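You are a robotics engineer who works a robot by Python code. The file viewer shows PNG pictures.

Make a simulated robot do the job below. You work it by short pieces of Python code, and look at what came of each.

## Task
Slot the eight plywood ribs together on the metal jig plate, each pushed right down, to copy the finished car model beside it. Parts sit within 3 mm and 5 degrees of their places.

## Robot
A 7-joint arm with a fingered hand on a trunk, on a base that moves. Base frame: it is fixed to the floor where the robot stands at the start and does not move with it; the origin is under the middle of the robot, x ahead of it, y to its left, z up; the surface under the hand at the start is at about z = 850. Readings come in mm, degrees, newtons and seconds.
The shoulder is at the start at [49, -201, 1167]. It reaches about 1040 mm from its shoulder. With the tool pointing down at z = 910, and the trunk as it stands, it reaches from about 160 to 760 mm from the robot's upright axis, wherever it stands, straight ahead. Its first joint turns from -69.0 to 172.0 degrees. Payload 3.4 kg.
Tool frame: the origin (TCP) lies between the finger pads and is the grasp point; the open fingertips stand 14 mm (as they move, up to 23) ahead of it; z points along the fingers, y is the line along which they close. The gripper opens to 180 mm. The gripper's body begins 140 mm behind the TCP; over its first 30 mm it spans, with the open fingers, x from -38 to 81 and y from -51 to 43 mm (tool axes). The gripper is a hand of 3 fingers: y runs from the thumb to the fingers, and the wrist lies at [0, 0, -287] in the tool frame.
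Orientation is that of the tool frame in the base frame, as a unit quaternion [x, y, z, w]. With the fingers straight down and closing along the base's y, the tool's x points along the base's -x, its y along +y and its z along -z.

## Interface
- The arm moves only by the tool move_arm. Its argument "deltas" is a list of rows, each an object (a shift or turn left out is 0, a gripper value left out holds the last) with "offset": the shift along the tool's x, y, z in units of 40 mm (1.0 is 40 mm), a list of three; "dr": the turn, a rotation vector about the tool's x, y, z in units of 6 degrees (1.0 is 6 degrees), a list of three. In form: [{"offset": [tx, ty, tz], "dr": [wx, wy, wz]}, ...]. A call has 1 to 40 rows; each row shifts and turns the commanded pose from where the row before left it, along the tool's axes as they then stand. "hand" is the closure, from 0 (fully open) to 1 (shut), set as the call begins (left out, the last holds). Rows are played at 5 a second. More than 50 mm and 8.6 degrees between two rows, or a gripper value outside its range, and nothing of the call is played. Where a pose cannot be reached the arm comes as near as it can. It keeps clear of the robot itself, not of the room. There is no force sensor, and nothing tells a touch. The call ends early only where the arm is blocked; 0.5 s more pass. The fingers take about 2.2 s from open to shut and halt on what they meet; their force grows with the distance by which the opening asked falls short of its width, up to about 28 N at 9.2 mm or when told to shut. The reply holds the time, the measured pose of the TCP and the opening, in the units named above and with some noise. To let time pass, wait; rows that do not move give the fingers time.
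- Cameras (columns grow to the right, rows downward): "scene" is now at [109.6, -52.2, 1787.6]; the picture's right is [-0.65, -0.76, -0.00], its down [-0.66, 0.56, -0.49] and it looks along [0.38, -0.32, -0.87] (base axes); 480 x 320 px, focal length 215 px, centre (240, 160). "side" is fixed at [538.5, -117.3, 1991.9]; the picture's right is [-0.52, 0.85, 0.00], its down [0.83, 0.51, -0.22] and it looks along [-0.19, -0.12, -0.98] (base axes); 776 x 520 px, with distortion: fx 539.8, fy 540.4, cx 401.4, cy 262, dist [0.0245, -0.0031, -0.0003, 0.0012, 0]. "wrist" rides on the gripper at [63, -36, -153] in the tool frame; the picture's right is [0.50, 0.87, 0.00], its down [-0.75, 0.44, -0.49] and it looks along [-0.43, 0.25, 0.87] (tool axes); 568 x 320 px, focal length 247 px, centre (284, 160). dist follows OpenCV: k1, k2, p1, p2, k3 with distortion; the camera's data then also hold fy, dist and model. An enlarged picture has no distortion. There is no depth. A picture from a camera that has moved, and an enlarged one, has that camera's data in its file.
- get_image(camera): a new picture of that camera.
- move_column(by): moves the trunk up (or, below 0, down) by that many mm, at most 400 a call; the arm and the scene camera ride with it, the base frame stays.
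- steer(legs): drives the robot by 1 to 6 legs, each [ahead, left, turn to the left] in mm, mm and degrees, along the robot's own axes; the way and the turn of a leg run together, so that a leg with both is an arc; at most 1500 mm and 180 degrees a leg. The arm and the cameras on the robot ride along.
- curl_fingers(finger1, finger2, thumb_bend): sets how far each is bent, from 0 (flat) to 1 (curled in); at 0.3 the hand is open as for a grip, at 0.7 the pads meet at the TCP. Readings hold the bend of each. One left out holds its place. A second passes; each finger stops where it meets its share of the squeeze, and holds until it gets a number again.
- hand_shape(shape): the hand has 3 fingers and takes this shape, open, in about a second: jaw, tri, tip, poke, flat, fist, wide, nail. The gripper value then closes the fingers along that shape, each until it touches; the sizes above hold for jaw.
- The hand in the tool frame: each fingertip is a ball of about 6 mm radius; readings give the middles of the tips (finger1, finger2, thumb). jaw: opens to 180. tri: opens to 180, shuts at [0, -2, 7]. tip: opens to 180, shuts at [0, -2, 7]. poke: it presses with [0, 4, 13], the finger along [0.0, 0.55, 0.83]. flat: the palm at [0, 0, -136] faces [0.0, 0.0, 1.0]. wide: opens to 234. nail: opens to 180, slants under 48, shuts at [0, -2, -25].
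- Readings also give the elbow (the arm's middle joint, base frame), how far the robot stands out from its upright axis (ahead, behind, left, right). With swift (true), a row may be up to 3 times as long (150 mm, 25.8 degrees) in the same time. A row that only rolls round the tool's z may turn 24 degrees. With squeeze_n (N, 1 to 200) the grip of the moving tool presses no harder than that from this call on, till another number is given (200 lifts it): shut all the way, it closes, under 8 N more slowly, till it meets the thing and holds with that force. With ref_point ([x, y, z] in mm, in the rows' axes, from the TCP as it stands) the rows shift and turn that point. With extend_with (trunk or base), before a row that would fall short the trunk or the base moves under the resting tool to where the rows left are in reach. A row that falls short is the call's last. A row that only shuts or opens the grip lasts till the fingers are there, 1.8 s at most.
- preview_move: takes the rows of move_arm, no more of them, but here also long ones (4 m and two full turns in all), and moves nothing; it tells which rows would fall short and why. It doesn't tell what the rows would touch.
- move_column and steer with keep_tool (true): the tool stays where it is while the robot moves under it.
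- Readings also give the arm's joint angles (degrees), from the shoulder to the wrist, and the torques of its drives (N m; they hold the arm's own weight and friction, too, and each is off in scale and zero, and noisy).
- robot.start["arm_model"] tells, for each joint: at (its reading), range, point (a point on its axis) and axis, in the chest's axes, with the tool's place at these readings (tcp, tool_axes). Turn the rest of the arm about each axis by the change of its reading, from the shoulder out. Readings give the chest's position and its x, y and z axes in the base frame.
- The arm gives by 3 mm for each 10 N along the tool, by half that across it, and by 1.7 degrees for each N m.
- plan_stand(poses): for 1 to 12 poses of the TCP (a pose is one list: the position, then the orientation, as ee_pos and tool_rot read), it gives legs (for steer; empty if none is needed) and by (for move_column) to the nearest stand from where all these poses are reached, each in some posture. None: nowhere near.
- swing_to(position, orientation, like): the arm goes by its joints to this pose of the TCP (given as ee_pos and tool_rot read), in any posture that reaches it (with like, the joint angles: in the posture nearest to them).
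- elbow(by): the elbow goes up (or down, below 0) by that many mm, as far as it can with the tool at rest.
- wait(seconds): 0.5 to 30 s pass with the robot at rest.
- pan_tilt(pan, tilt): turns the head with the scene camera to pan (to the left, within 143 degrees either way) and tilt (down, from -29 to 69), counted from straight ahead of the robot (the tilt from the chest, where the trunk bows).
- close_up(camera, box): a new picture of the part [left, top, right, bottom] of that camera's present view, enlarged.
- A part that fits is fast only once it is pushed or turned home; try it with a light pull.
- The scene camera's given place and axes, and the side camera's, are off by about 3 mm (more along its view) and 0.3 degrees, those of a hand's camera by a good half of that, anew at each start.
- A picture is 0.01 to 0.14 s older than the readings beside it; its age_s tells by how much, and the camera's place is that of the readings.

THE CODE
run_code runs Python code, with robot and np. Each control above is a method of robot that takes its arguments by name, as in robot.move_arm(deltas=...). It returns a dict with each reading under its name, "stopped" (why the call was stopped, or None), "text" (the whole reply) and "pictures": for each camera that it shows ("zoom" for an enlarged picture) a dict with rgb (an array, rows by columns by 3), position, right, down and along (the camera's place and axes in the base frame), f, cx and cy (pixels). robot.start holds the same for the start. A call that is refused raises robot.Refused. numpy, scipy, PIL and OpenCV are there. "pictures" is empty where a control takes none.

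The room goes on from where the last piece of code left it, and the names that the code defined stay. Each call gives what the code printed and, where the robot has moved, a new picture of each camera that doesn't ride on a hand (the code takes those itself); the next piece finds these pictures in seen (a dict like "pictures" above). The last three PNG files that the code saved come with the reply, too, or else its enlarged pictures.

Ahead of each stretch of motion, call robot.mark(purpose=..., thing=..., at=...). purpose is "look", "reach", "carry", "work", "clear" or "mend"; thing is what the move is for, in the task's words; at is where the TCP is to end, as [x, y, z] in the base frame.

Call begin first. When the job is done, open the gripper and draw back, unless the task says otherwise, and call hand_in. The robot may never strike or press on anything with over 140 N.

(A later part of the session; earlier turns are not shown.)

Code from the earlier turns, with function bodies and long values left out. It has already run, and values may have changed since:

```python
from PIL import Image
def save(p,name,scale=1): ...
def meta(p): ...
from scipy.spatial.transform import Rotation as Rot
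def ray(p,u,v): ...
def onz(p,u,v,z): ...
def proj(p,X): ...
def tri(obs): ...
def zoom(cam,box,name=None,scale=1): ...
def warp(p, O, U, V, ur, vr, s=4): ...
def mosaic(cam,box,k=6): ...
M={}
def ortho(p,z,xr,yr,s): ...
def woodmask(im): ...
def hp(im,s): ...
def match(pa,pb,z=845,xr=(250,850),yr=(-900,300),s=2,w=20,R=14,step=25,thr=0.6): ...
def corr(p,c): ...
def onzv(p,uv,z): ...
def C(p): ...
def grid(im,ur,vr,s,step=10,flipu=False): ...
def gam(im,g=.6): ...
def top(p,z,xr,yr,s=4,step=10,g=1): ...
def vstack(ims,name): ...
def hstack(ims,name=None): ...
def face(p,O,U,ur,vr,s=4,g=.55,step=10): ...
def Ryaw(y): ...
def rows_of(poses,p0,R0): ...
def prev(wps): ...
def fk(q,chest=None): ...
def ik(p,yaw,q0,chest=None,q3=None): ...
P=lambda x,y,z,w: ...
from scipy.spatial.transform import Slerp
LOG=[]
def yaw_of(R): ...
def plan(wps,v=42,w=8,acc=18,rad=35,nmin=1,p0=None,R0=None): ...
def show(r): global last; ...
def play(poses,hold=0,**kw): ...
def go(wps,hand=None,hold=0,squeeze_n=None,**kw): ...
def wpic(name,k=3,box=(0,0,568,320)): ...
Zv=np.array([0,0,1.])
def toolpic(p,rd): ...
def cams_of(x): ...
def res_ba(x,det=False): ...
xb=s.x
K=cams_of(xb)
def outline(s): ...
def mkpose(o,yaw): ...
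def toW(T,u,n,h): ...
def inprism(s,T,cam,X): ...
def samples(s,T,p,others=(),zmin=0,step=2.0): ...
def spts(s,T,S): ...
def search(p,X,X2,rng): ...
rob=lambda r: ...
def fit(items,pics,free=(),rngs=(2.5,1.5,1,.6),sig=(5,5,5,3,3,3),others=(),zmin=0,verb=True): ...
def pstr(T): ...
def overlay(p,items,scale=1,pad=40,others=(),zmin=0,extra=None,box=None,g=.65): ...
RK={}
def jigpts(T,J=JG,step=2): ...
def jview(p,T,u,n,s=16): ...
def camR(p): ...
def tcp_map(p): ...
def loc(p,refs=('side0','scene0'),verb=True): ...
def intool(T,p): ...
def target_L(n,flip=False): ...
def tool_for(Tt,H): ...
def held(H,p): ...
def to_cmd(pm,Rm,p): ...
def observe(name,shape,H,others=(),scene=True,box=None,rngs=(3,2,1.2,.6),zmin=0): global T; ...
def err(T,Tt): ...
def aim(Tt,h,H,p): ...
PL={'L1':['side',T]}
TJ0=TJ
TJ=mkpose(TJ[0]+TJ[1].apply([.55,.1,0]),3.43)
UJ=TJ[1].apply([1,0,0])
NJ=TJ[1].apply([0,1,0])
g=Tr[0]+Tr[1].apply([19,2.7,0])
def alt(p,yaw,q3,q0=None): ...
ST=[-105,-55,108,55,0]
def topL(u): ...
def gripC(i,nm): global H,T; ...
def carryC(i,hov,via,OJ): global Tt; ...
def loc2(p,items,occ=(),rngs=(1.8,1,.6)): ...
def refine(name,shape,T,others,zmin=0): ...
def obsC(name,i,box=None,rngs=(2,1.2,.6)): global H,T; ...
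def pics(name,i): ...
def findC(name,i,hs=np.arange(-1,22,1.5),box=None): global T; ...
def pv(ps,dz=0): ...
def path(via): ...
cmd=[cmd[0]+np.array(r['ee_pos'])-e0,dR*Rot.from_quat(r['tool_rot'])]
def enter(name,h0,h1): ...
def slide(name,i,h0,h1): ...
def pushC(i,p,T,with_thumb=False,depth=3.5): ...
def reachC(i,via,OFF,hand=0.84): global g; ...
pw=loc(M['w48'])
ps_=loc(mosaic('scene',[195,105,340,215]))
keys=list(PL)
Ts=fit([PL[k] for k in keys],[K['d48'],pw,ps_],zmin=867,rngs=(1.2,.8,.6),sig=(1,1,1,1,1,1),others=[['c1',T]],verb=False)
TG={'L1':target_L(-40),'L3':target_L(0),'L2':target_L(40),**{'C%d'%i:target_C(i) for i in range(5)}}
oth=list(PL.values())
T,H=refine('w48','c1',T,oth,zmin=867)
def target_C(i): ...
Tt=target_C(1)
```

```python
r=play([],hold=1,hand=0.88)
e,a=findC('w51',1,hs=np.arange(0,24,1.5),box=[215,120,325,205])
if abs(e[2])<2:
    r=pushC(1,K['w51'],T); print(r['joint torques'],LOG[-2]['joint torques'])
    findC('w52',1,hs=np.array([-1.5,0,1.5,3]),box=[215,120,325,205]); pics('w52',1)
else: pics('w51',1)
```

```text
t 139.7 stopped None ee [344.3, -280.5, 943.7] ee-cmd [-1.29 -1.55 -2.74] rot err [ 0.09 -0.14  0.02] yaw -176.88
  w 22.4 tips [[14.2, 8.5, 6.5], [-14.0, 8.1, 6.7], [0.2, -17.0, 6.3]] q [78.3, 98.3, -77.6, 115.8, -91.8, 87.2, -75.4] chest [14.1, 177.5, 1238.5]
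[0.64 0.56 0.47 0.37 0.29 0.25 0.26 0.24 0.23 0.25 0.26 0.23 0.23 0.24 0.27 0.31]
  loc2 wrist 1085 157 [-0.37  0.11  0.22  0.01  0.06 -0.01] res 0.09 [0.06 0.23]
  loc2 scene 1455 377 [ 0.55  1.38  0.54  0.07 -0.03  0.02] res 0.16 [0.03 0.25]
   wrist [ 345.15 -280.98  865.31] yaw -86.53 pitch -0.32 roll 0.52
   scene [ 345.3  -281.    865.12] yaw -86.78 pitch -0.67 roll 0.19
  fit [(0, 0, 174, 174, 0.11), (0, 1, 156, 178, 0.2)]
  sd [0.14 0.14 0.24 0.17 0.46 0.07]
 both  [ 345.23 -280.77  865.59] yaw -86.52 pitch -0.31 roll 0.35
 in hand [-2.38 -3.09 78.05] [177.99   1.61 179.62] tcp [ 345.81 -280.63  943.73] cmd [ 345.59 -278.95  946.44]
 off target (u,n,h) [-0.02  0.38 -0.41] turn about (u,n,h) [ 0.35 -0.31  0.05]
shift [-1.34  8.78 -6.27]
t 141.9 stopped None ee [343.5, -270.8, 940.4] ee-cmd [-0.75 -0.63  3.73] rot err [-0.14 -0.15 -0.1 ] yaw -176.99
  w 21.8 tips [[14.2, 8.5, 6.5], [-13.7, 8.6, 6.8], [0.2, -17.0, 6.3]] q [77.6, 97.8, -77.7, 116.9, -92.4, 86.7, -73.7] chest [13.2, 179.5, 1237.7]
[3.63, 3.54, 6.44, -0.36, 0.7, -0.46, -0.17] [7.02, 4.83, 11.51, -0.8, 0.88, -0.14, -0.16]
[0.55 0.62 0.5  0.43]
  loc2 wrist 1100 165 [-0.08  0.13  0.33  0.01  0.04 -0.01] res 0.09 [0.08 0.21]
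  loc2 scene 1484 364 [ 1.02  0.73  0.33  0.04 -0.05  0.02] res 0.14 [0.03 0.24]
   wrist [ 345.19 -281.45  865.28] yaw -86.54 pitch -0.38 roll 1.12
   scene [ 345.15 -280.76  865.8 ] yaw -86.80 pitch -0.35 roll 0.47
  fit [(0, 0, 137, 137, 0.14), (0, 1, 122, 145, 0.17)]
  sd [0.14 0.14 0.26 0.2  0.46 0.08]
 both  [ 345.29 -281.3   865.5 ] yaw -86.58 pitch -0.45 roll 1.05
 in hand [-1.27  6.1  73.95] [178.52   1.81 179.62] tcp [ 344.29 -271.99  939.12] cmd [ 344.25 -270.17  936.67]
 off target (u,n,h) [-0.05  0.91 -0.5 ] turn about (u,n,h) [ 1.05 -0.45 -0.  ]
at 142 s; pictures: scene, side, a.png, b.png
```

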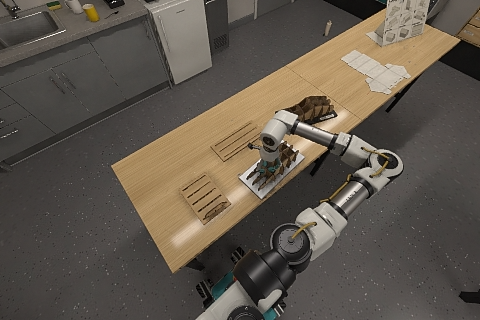

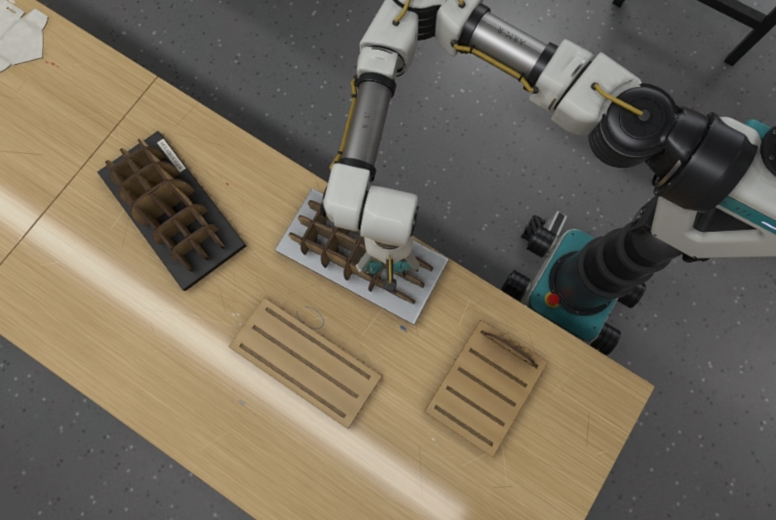

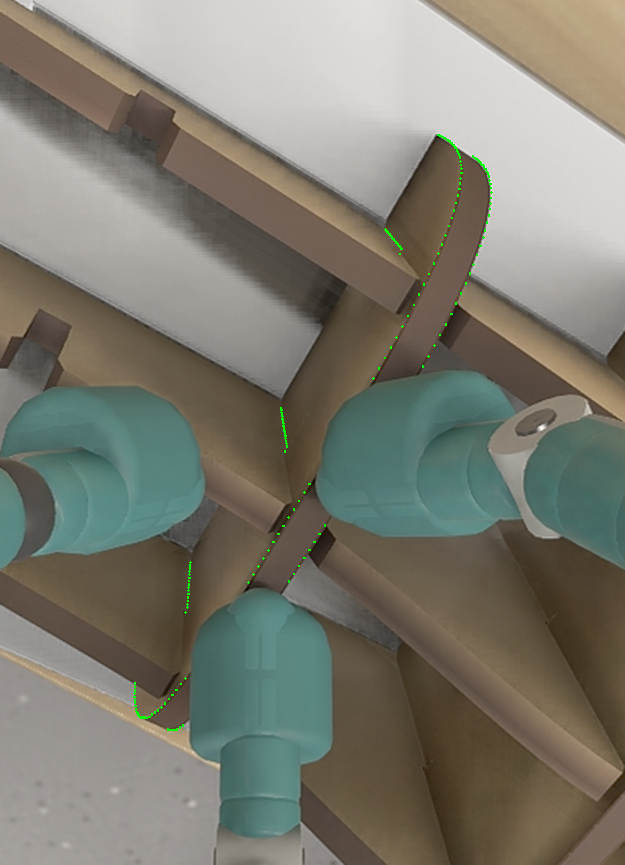

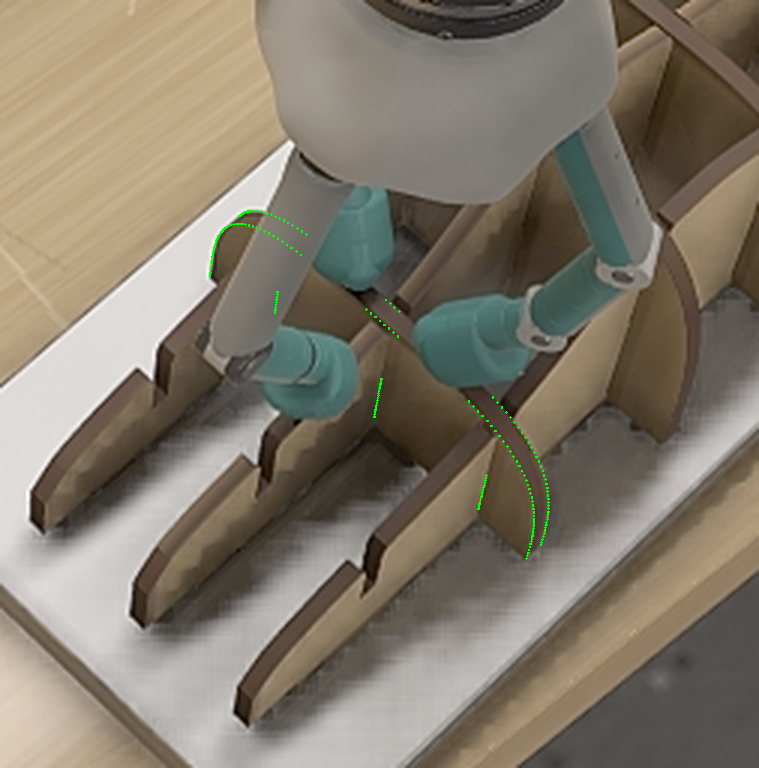

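```python
PL['C1']=['c1',T]; oth=list(PL.values())
OFF=np.array([.9,.6,.9+2.2])
up=cmd[0].copy(); up[2]=990
r=reachC(0,[(up,cmd[1])],OFF)
K['w53']=loc(wpic('w53')); print(tcp_map(K['w53'])[0],g)
overlay(K['w53'],[RK['C0']],1.2,zmin=863,pad=120).save('a.png')
```

```text
20 every row is in reach
t 146.6 stopped None ee [359.9, 31.0, 901.4] ee-cmd [-0.58 -1.08 -1.4 ] rot err [0.25 0.24 0.2 ] yaw -91.14
  w 28.7 tips [[18.1, 11.1, 7.1], [-18.0, 10.9, 7.8], [1.2, -21.0, 7.6]] q [80.3, 54.8, -84.5, 126.3, -98.0, 90.7, -107.8] chest [15.1, 179.9, 1240.0]
  loc wrist 238 [ 2.09  0.94 -0.33 -0.03 -0.05 -0.11] res [0.03 0.27] sd [0.1  0.1  0.05]
[358.89  31.13 901.46] [359.58  31.48 899.7 ]
at 147 s; pictures: scene, side, a.png
```

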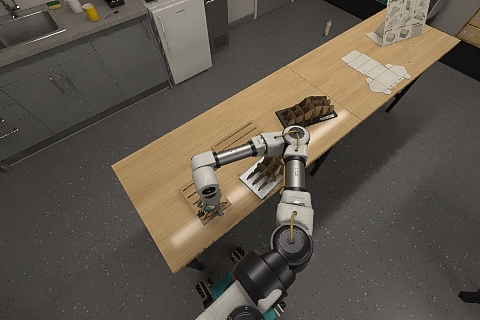

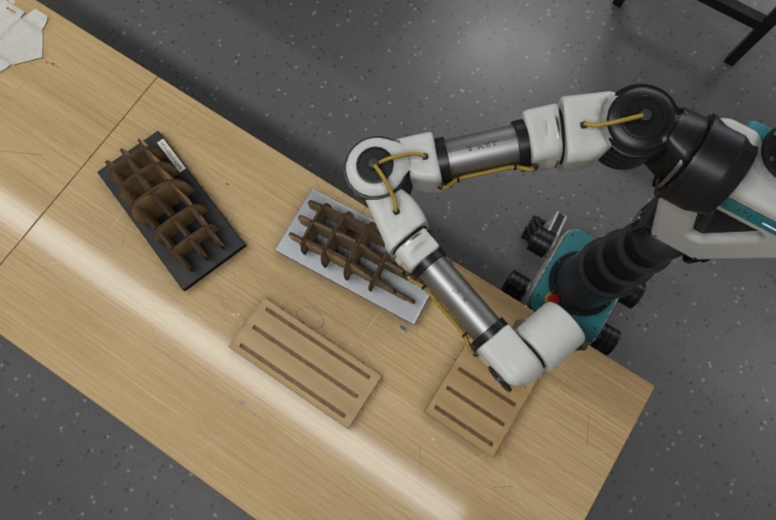

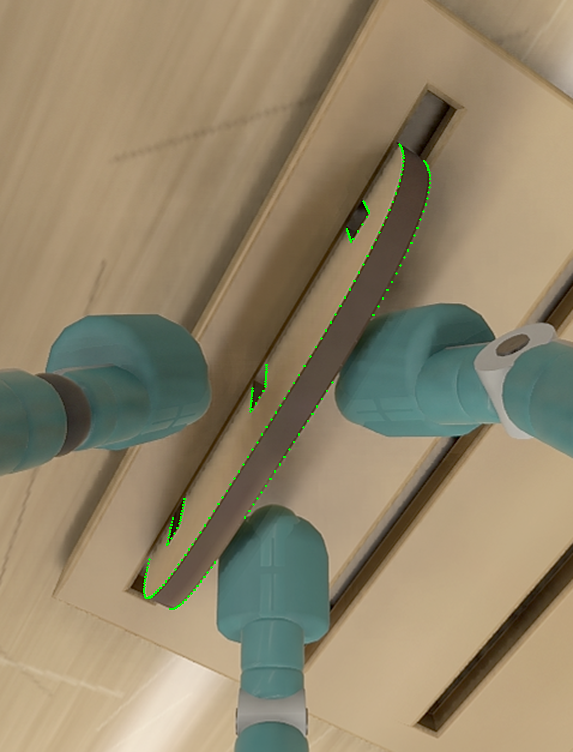

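```python
gripC(0,'w54')
r=carryC(0,58,lambda c0,pc,Rc:[(c0+Zv*55,cmd[1]),([350,-95,980],Ryaw(222)),([pc[0],pc[1]+30,983],Ryaw(186)),(pc+[0,2,8],Rc)],np.array([-.6,2.2,2.1]))
obsC('w55',0,box=[200,120,325,215],rngs=(6,4,3,2,1.2,.6)); pics('w55',0)
```

```text
t 148.0 stopped None ee [360.1, 31.0, 901.4] ee-cmd [-0.38 -1.08 -1.4 ] rot err [0.24 0.08 0.2 ] yaw -91.13
  w 4.7 tips [[3.3, 2.9, 6.9], [-4.0, 3.8, 6.7], [0.0, -9.9, 6.6]] q [80.3, 54.8, -84.5, 126.3, -98.0, 90.7, -107.8] chest [15.1, 179.8, 1240.0]
  loc wrist 252 [ 1.94  0.99 -0.41 -0.01 -0.05 -0.11] res [0.03 0.32] sd [0.1  0.1  0.06]
  fit [(0, 0, 96, 146, 0.17)]
  sd [0.34 0.26 0.66 0.38 0.96 0.16]
[355.46  31.69 857.53] yaw -0.10 pitch 0.24 roll -3.14
[ 0.28 -3.34 44.03] [177.04   0.04 179.04]
20 every row is in reach [ 341.29 -229.36  970.24]
t 152.5 stopped None ee [342.2, -231.0, 967.6] ee-cmd [ 0.91 -1.64 -2.64] rot err [0.11 0.   0.04] yaw -177.48
  w 6.0 tips [[1.7, 3.7, 7.0], [-4.4, 4.7, 6.1], [0.0, -8.4, 4.8]] q [80.8, 94.9, -76.4, 119.2, -88.3, 91.6, -68.2] chest [12.4, 177.7, 1241.6]
  loc2 wrist 1237 211 [-0.45  0.22  0.26  0.05  0.07  0.02] res 0.1 [0.03 0.2 ]
  loc2 scene 1636 589 [ 0.15  0.83  0.31  0.04 -0.01  0.01] res 0.16 [0.04 0.33]
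   wrist [ 341.42 -227.07  922.31] yaw -89.13 pitch 0.40 roll -3.47
   scene [ 342.16 -227.66  921.08] yaw -89.20 pitch 0.35 roll -3.70
  fit [(0, 0, 174, 174, 0.04), (0, 1, 137, 169, 0.17)]
  sd [0.11 0.07 0.23 0.11 0.36 0.07]
 both  [ 341.62 -226.97  922.82] yaw -89.08 pitch 0.70 roll -3.45
 in hand [ 0.15 -4.55 44.4 ] [ 176.62   -0.66 -178.25] tcp [ 341.66 -231.58  967.21] cmd [ 341.29 -229.36  970.24]
 off target (u,n,h) [ 0.37 -3.54 56.82] turn about (u,n,h) [-3.43  0.77 -2.49]
at 153 s; pictures: scene, side, a.png, b.png
```

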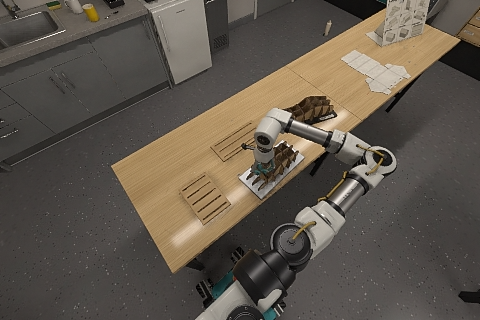

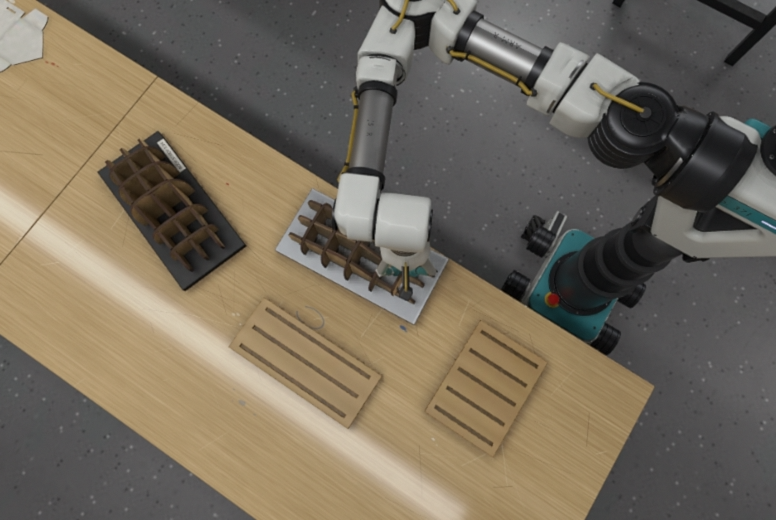

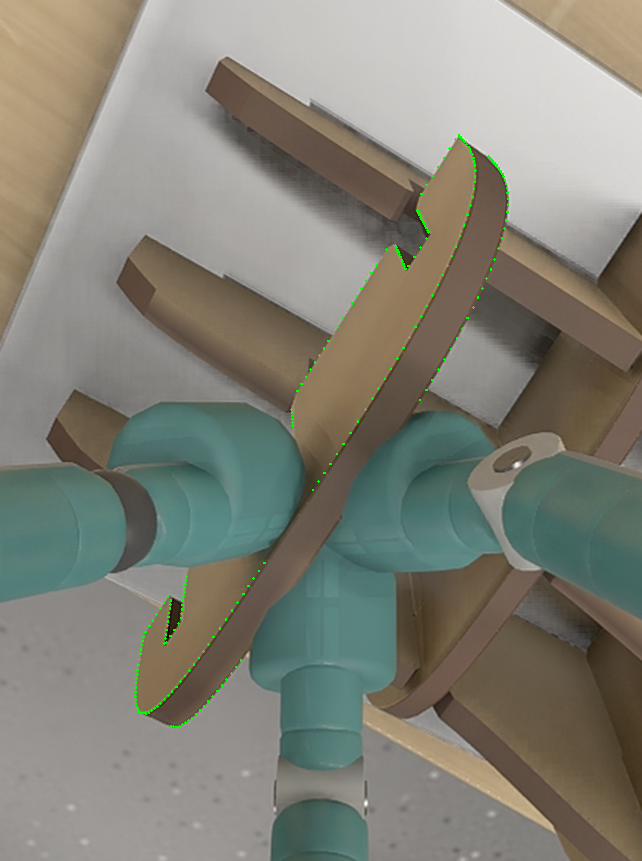

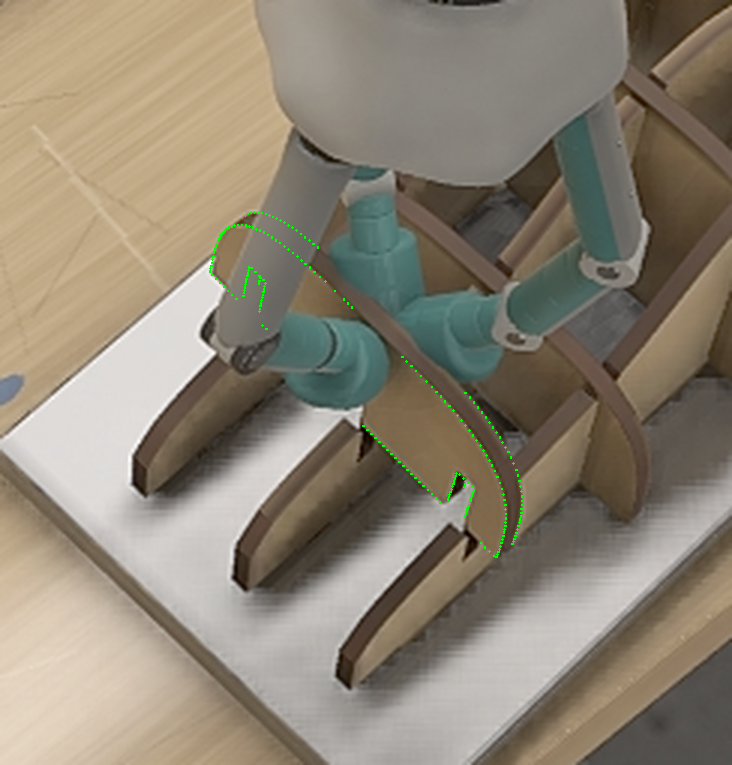

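```python
a1=aim(Tt,54.5,H,K['w55']); sl=Slerp([0,1],Rot.concatenate([cmd[1],a1[1]]))
ps=[(cmd[0]+(a1[0]-cmd[0])*f,sl(f)) for f in(.35,.75,1)]
ps+=plan([aim(Tt,30.5,H,K['w55'])],v=6,acc=2.2,p0=ps[-1][0],R0=ps[-1][1])
r=play(ps,hold=1)
obsC('w56',0,box=[205,125,320,210]); pics('w56',0)
```

```text
t 154.9 stopped None ee [342.8, -232.1, 942.4] ee-cmd [ 0.35 -1.95 -1.71] rot err [0.24 0.18 0.07] yaw -174.98
  w 6.0 tips [[1.7, 3.7, 7.0], [-4.4, 4.7, 6.1], [0.0, -8.4, 4.8]] q [78.4, 92.9, -77.5, 120.3, -93.0, 90.8, -67.5] chest [12.5, 177.8, 1241.6]
  loc2 wrist 1155 188 [-0.46  0.09  0.35  0.03  0.07  0.02] res 0.12 [0.03 0.21]
  loc2 scene 1671 406 [ 0.09  1.05  0.3   0.05 -0.    0.02] res 0.16 [0.03 0.27]
   wrist [ 341.81 -229.97  896.79] yaw -86.87 pitch 0.05 roll -0.30
   scene [ 342.93 -230.92  894.57] yaw -86.99 pitch -0.11 roll -0.46
  fit [(0, 0, 168, 169, 0.04), (0, 1, 109, 147, 0.18)]
  sd [0.12 0.08 0.27 0.11 0.38 0.07]
 both  [ 341.96 -229.88  897.18] yaw -86.83 pitch 0.25 roll -0.27
 in hand [ 0.38 -4.6  44.53] [ 176.46   -0.97 -178.07] tcp [ 342.41 -231.92  941.9 ] cmd [ 342.45 -230.15  944.11]
 off target (u,n,h) [ 0.21 -0.62 31.18] turn about (u,n,h) [-0.27  0.25 -0.26]
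at 155 s; pictures: scene, side, a.png, b.png
```

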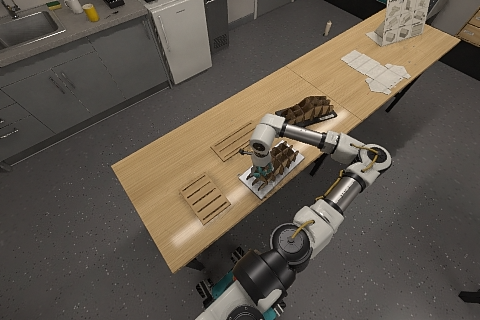

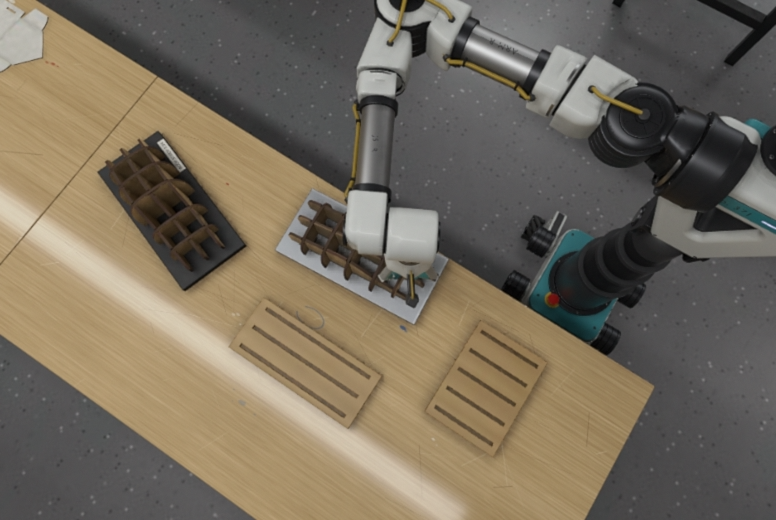

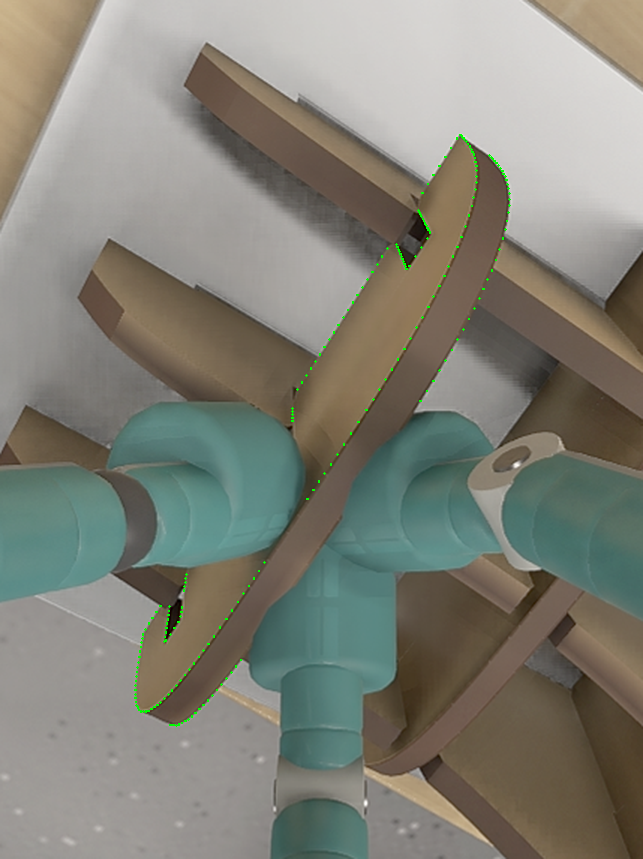

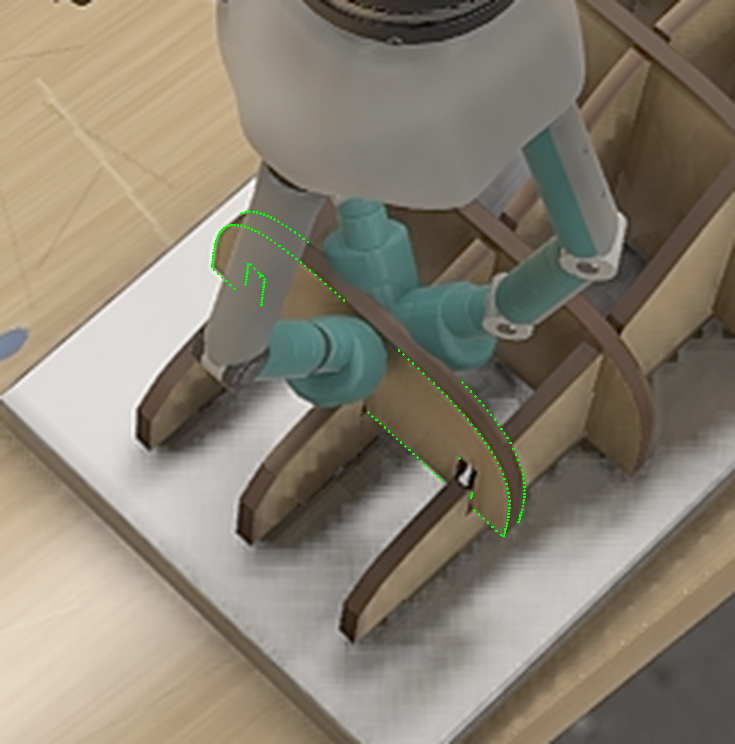

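```python
r=slide('w56',0,31.2,17.8)
obsC('w57',0,box=[205,125,320,210],rngs=(3,2,1.2,.6)); pics('w57',0)
```

```text
t 156.5 stopped None ee [340.6, -232.5, 930.0] ee-cmd [-2.29 -1.97 -0.74] rot err [ 0.53 -0.05  0.15] yaw -174.63
  w 6.1 tips [[1.7, 3.7, 7.0], [-4.4, 4.7, 6.1], [0.0, -8.4, 4.8]] q [77.2, 92.9, -78.4, 120.2, -94.0, 88.9, -68.0] chest [12.4, 177.9, 1241.6]
[7.29, 3.7, 10.01, -1.03, 0.73, -0.23, -0.12] [7.87, 4.46, 10.65, -0.59, 0.83, -0.16, -0.14]
  loc2 wrist 1166 170 [-0.54  0.11  0.32  0.04  0.09  0.03] res 0.11 [0.04 0.24]
  loc2 scene 1686 398 [-0.64  0.97  0.05  0.05  0.04  0.01] res 0.16 [0.03 0.27]
   wrist [ 341.92 -230.38  884.14] yaw -86.46 pitch 0.57 roll -0.22
   scene [ 343.07 -231.49  881.54] yaw -86.70 pitch 0.17 roll -0.49
  fit [(0, 0, 150, 152, 0.03), (0, 1, 116, 149, 0.21)]
  sd [0.13 0.08 0.27 0.11 0.43 0.08]
 both  [ 342.07 -230.3   884.47] yaw -86.42 pitch 0.76 roll -0.20
 in hand [ 0.78 -4.52 44.48] [ 176.57   -1.5  -177.96] tcp [ 342.15 -232.32  929.14] cmd [ 342.89 -230.53  930.74]
 off target (u,n,h) [ 0.12 -0.19 18.47] turn about (u,n,h) [-0.2   0.76  0.15]
at 157 s; pictures: scene, side, a.png, b.png
```

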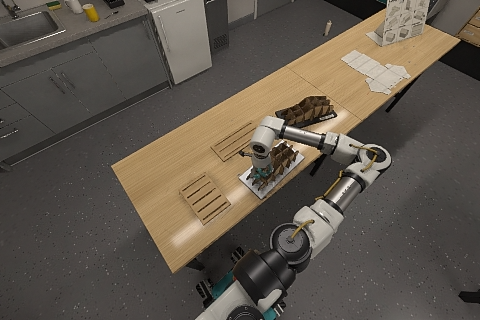

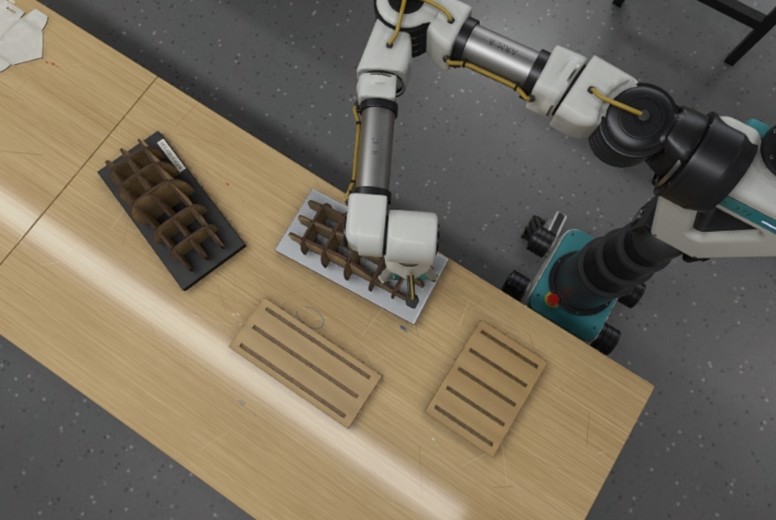

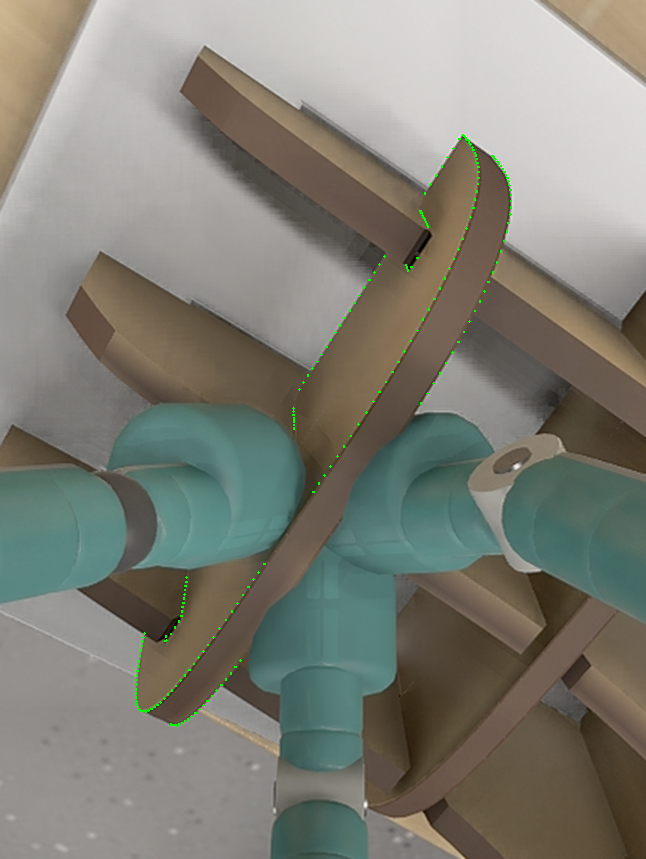

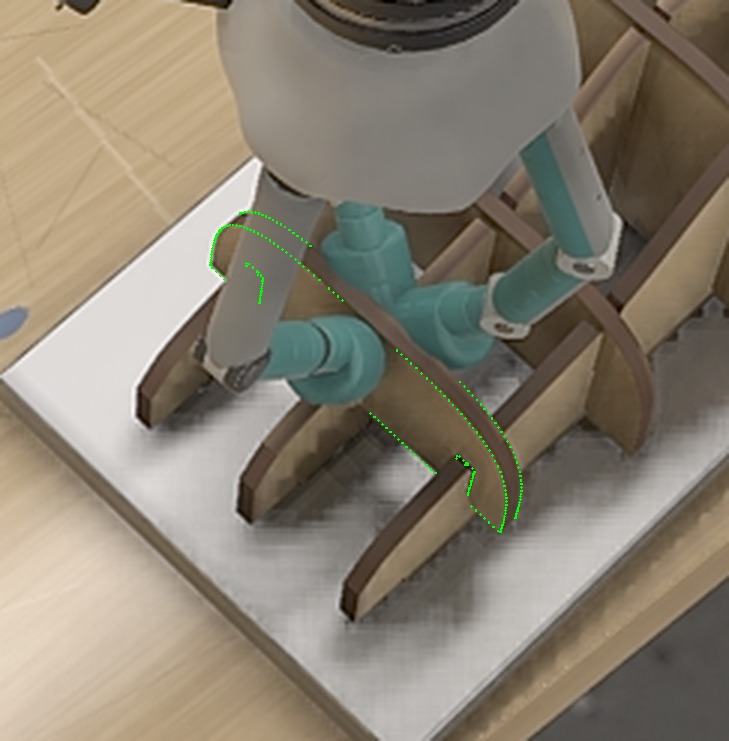

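```python
r=play([],hold=1,hand=0.875)
e,a=findC('w58',0,hs=np.arange(0,21,1.5),box=[205,125,320,210])
if abs(e[2])<2:
    r=pushC(0,K['w58'],T); print(r['joint torques'],LOG[-2]['joint torques'])
    findC('w59',0,hs=np.array([-1.5,0,1.5,3]),box=[205,125,320,210]); pics('w59',0)
else: pics('w58',0)
```

```text
t 158.1 stopped None ee [342.4, -231.8, 929.0] ee-cmd [-0.49 -1.27 -1.74] rot err [ 0.53 -0.04  0.27] yaw -174.52
  w 21.2 tips [[16.0, 9.5, 7.8], [-14.7, 8.7, 7.1], [-0.3, -17.2, 7.0]] q [77.0, 92.8, -78.4, 120.1, -94.1, 88.7, -68.0] chest [12.5, 177.9, 1241.6]
[0.73 0.59 0.39 0.32 0.28 0.25 0.21 0.23 0.22 0.22 0.23 0.26 0.22 0.25]
  loc2 wrist 1106 163 [-0.34 -0.02  0.29  0.01  0.06  0.01] res 0.1 [0.04 0.2 ]
  loc2 scene 1688 391 [-0.32  1.32  0.23  0.06  0.02  0.02] res 0.16 [0.03 0.22]
   wrist [ 342.3  -230.07  865.54] yaw -86.44 pitch -0.23 roll -0.53
   scene [ 342.59 -230.95  865.55] yaw -86.78 pitch -0.06 roll 0.29
  fit [(0, 0, 145, 145, 0.07), (0, 1, 106, 133, 0.22)]
  sd [0.15 0.14 0.34 0.23 0.57 0.1 ]
 both  [ 342.25 -230.15  865.56] yaw -86.46 pitch -0.16 roll -0.44
 in hand [ 0.92 -5.66 62.12] [ 176.35   -0.59 -177.97] tcp [ 342.48 -232.34  927.9 ] cmd [ 342.89 -230.53  930.74]
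 off target (u,n,h) [-0.07 -0.33 -0.44] turn about (u,n,h) [-0.44 -0.16  0.11]
shift [-1.73 11.28 -1.01]
t 159.8 stopped None ee [340.2, -220.6, 928.0] ee-cmd [-0.96 -1.35  1.77] rot err [ 0.42 -0.16  0.27] yaw -174.52
  w 21.5 tips [[15.1, 8.6, 7.2], [-15.6, 8.3, 6.8], [-0.3, -17.2, 7.0]] q [76.7, 92.0, -78.2, 121.5, -94.4, 88.8, -65.8] chest [13.2, 178.0, 1241.4]
[5.64, 3.55, 7.46, -0.86, 0.72, -0.17, -0.23] [8.7, 4.86, 11.0, -0.49, 0.9, -0.04, -0.16]
[0.61 0.65 0.51 0.33]
  loc2 wrist 1136 168 [-0.44  0.02  0.34  0.03  0.07  0.03] res 0.1 [0.04 0.21]
  loc2 scene 1699 379 [0.02 0.61 0.06 0.03 0.   0.02] res 0.16 [0.03 0.26]
   wrist [ 342.08 -230.9   865.12] yaw -86.38 pitch -0.50 roll 0.62
   scene [ 342.03 -230.26  864.33] yaw -86.85 pitch -0.71 roll -0.88
  fit [(0, 0, 98, 98, 0.11), (0, 1, 86, 105, 0.26)]
  sd [0.16 0.16 0.42 0.3  0.61 0.12]
 both  [ 342.21 -230.63  865.27] yaw -86.39 pitch -0.60 roll 0.35
 in hand [ 1.11  6.44 62.32] [ 177.04    0.05 -178.08] tcp [ 340.84 -220.71  927.13] cmd [ 341.16 -219.25  926.23]
 off target (u,n,h) [ 0.    0.14 -0.73] turn about (u,n,h) [ 0.35 -0.6   0.18]
at 160 s; pictures: scene, side, a.png, b.png
```

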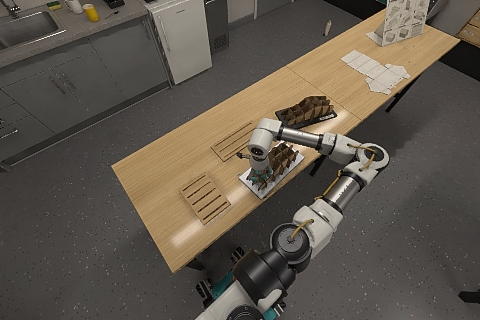

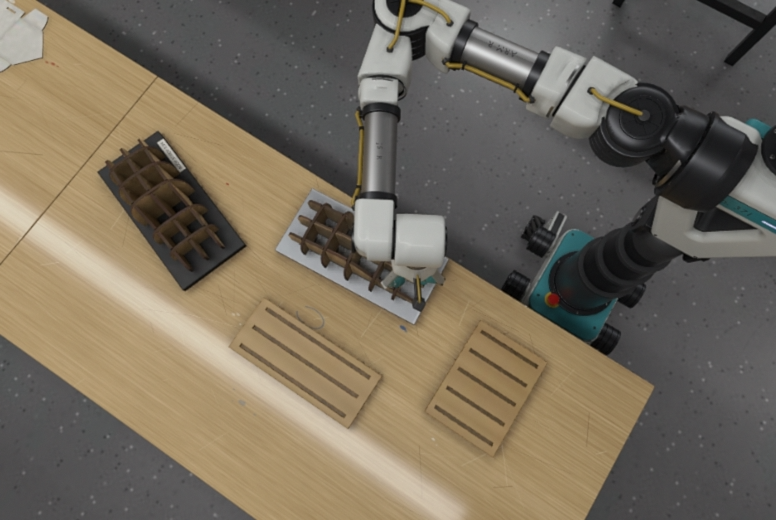

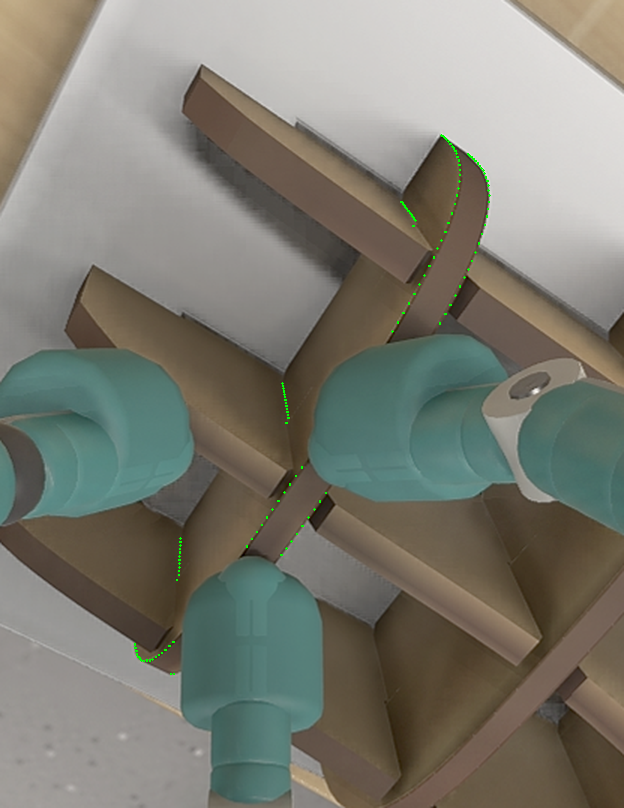

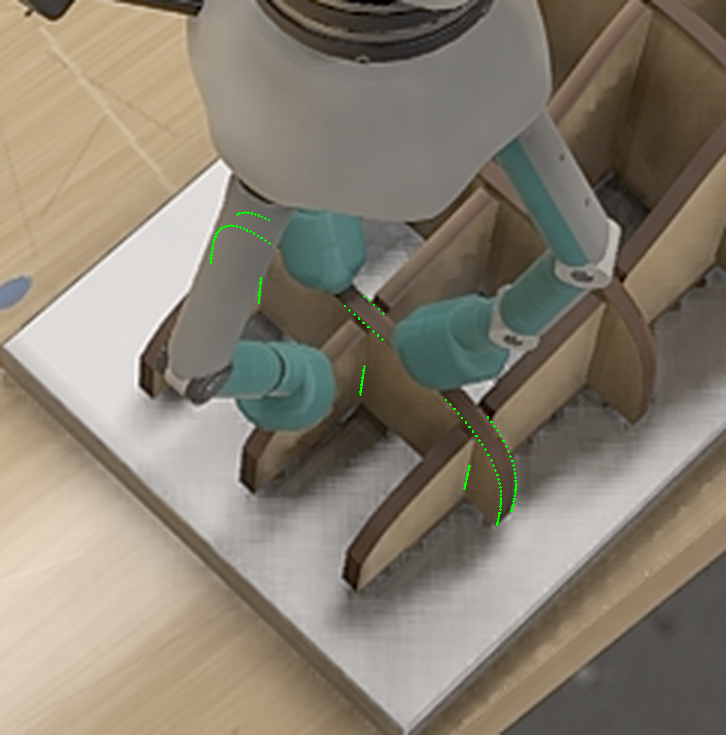

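```python
PL['C0']=['c0',T]
end=np.array([355,-130,1095.]); robot.mark(purpose='clear',thing='finished car',at=list(end))
c0=cmd[0].copy()
ps=[(c0+Zv*5,cmd[1])]+plan([(c0+Zv*40,cmd[1]),(c0+[3,20,85],Ryaw(184))],v=30,acc=12,p0=c0+Zv*5)
ps2=plan([(end,Ryaw(184))],v=22,acc=10,p0=ps[-1][0],R0=ps[-1][1])
t=pv(ps+ps2); print(t); assert t.startswith('every')
r=play(ps); r=play(ps2,hold=3,hand=0.0)
K['dF']=corr(mosaic('side',[80,120,470,335]),xb[:6])
K['wF']=loc(wpic('wF',4)); K['sF']=loc(mosaic('scene',[195,80,350,215]))
keys=list(PL); Ts=fit([PL[k] for k in keys],[K['dF'],K['wF'],K['sF']],zmin=867,rngs=(1.5,1,.6),sig=(2,2,2,1.5,1.5,1.5),verb=False)
TG={'L1':[TJ0[0]+TJ0[1].apply([0,-40,0]),TJ0[1]],'L3':TJ0,'L2':[TJ0[0]+TJ0[1].apply([0,40,0]),TJ0[1]],**{'C%d'%i:mkpose(TJ0[0]+TJ0[1].apply([ST[i],0,0]),3.4-90) for i in range(5)}}
for k,t in zip(keys,Ts): print(k,end=' '); err(t,TG[k]); PL[k][1]=t
oth=list(PL.values())
overlay(K['dF'],oth,1.2,zmin=866,pad=90).save('a.png')
Image.fromarray(gam(K['sF']['rgb'],.7)).resize((int(K['sF']['rgb'].shape[1]*1.5),int(K['sF']['rgb'].shape[0]*1.5)),Image.LANCZOS).save('b.png')
save(K['wF'],'c.png',.55)
```

```text
every row is in reach
t 161.7 stopped None ee [343.5, -200.8, 1009.7] ee-cmd [-0.66 -1.55 -1.53] rot err [ 0.35 -0.1   0.01] yaw -175.99
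  w 20.7 tips [[14.2, 8.9, 9.0], [-14.8, 9.2, 7.6], [-0.3, -17.2, 7.0]] q [81.6, 91.2, -69.9, 121.1, -85.0, 97.8, -63.9] chest [13.6, 177.5, 1241.3]
t 163.7 stopped None ee [353.3, -132.0, 1092.9] ee-cmd [-1.7 -2.  -2.1] rot err [ 0.35 -0.1   0.01] yaw -175.99
  w 179.6 tips [[84.0, 47.9, 7.4], [-84.4, 48.4, 7.4], [0.1, -96.5, 7.0]] q [88.8, 77.2, -62.3, 120.7, -77.9, 111.0, -48.6] chest [13.2, 178.6, 1241.9]
  loc wrist 153 [ 2.96  0.58 -0.88 -0.09 -0.03  0.02] res [0.04 0.1 ] sd [0.19 0.42 0.18]
  loc scene 531 [ 0.68  0.03 -0.42 -0.01 -0.01  0.  ] res [0.03 0.28] sd [0.22 0.27 0.15]
L1  off target (u,n,h) [ 0.31 -0.05  0.06] turn about (u,n,h) [-0.07  0.03  0.02]
L3  off target (u,n,h) [ 0.19 -0.12  0.57] turn about (u,n,h) [-0.14  0.07  0.01]
L2  off target (u,n,h) [ 0.1   0.08 -0.16] turn about (u,n,h) [0.05 0.1  0.02]
C4  off target (u,n,h) [-0.24  0.73 -0.16] turn about (u,n,h) [0.25 0.07 0.13]
C3  off target (u,n,h) [-0.31  0.41 -0.28] turn about (u,n,h) [-0.17  0.06  0.08]
C2  off target (u,n,h) [-0.36  0.08 -0.03] turn about (u,n,h) [-0.19  0.16  0.23]
C1  off target (u,n,h) [-0.08  0.62 -0.06] turn about (u,n,h) [ 0.11 -0.06  0.22]
C0  off target (u,n,h) [-0.04  0.21 -0.22] turn about (u,n,h) [-0.38 -0.11  0.24]
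at 164 s; pictures: scene, side, a.png, b.png, c.png
```

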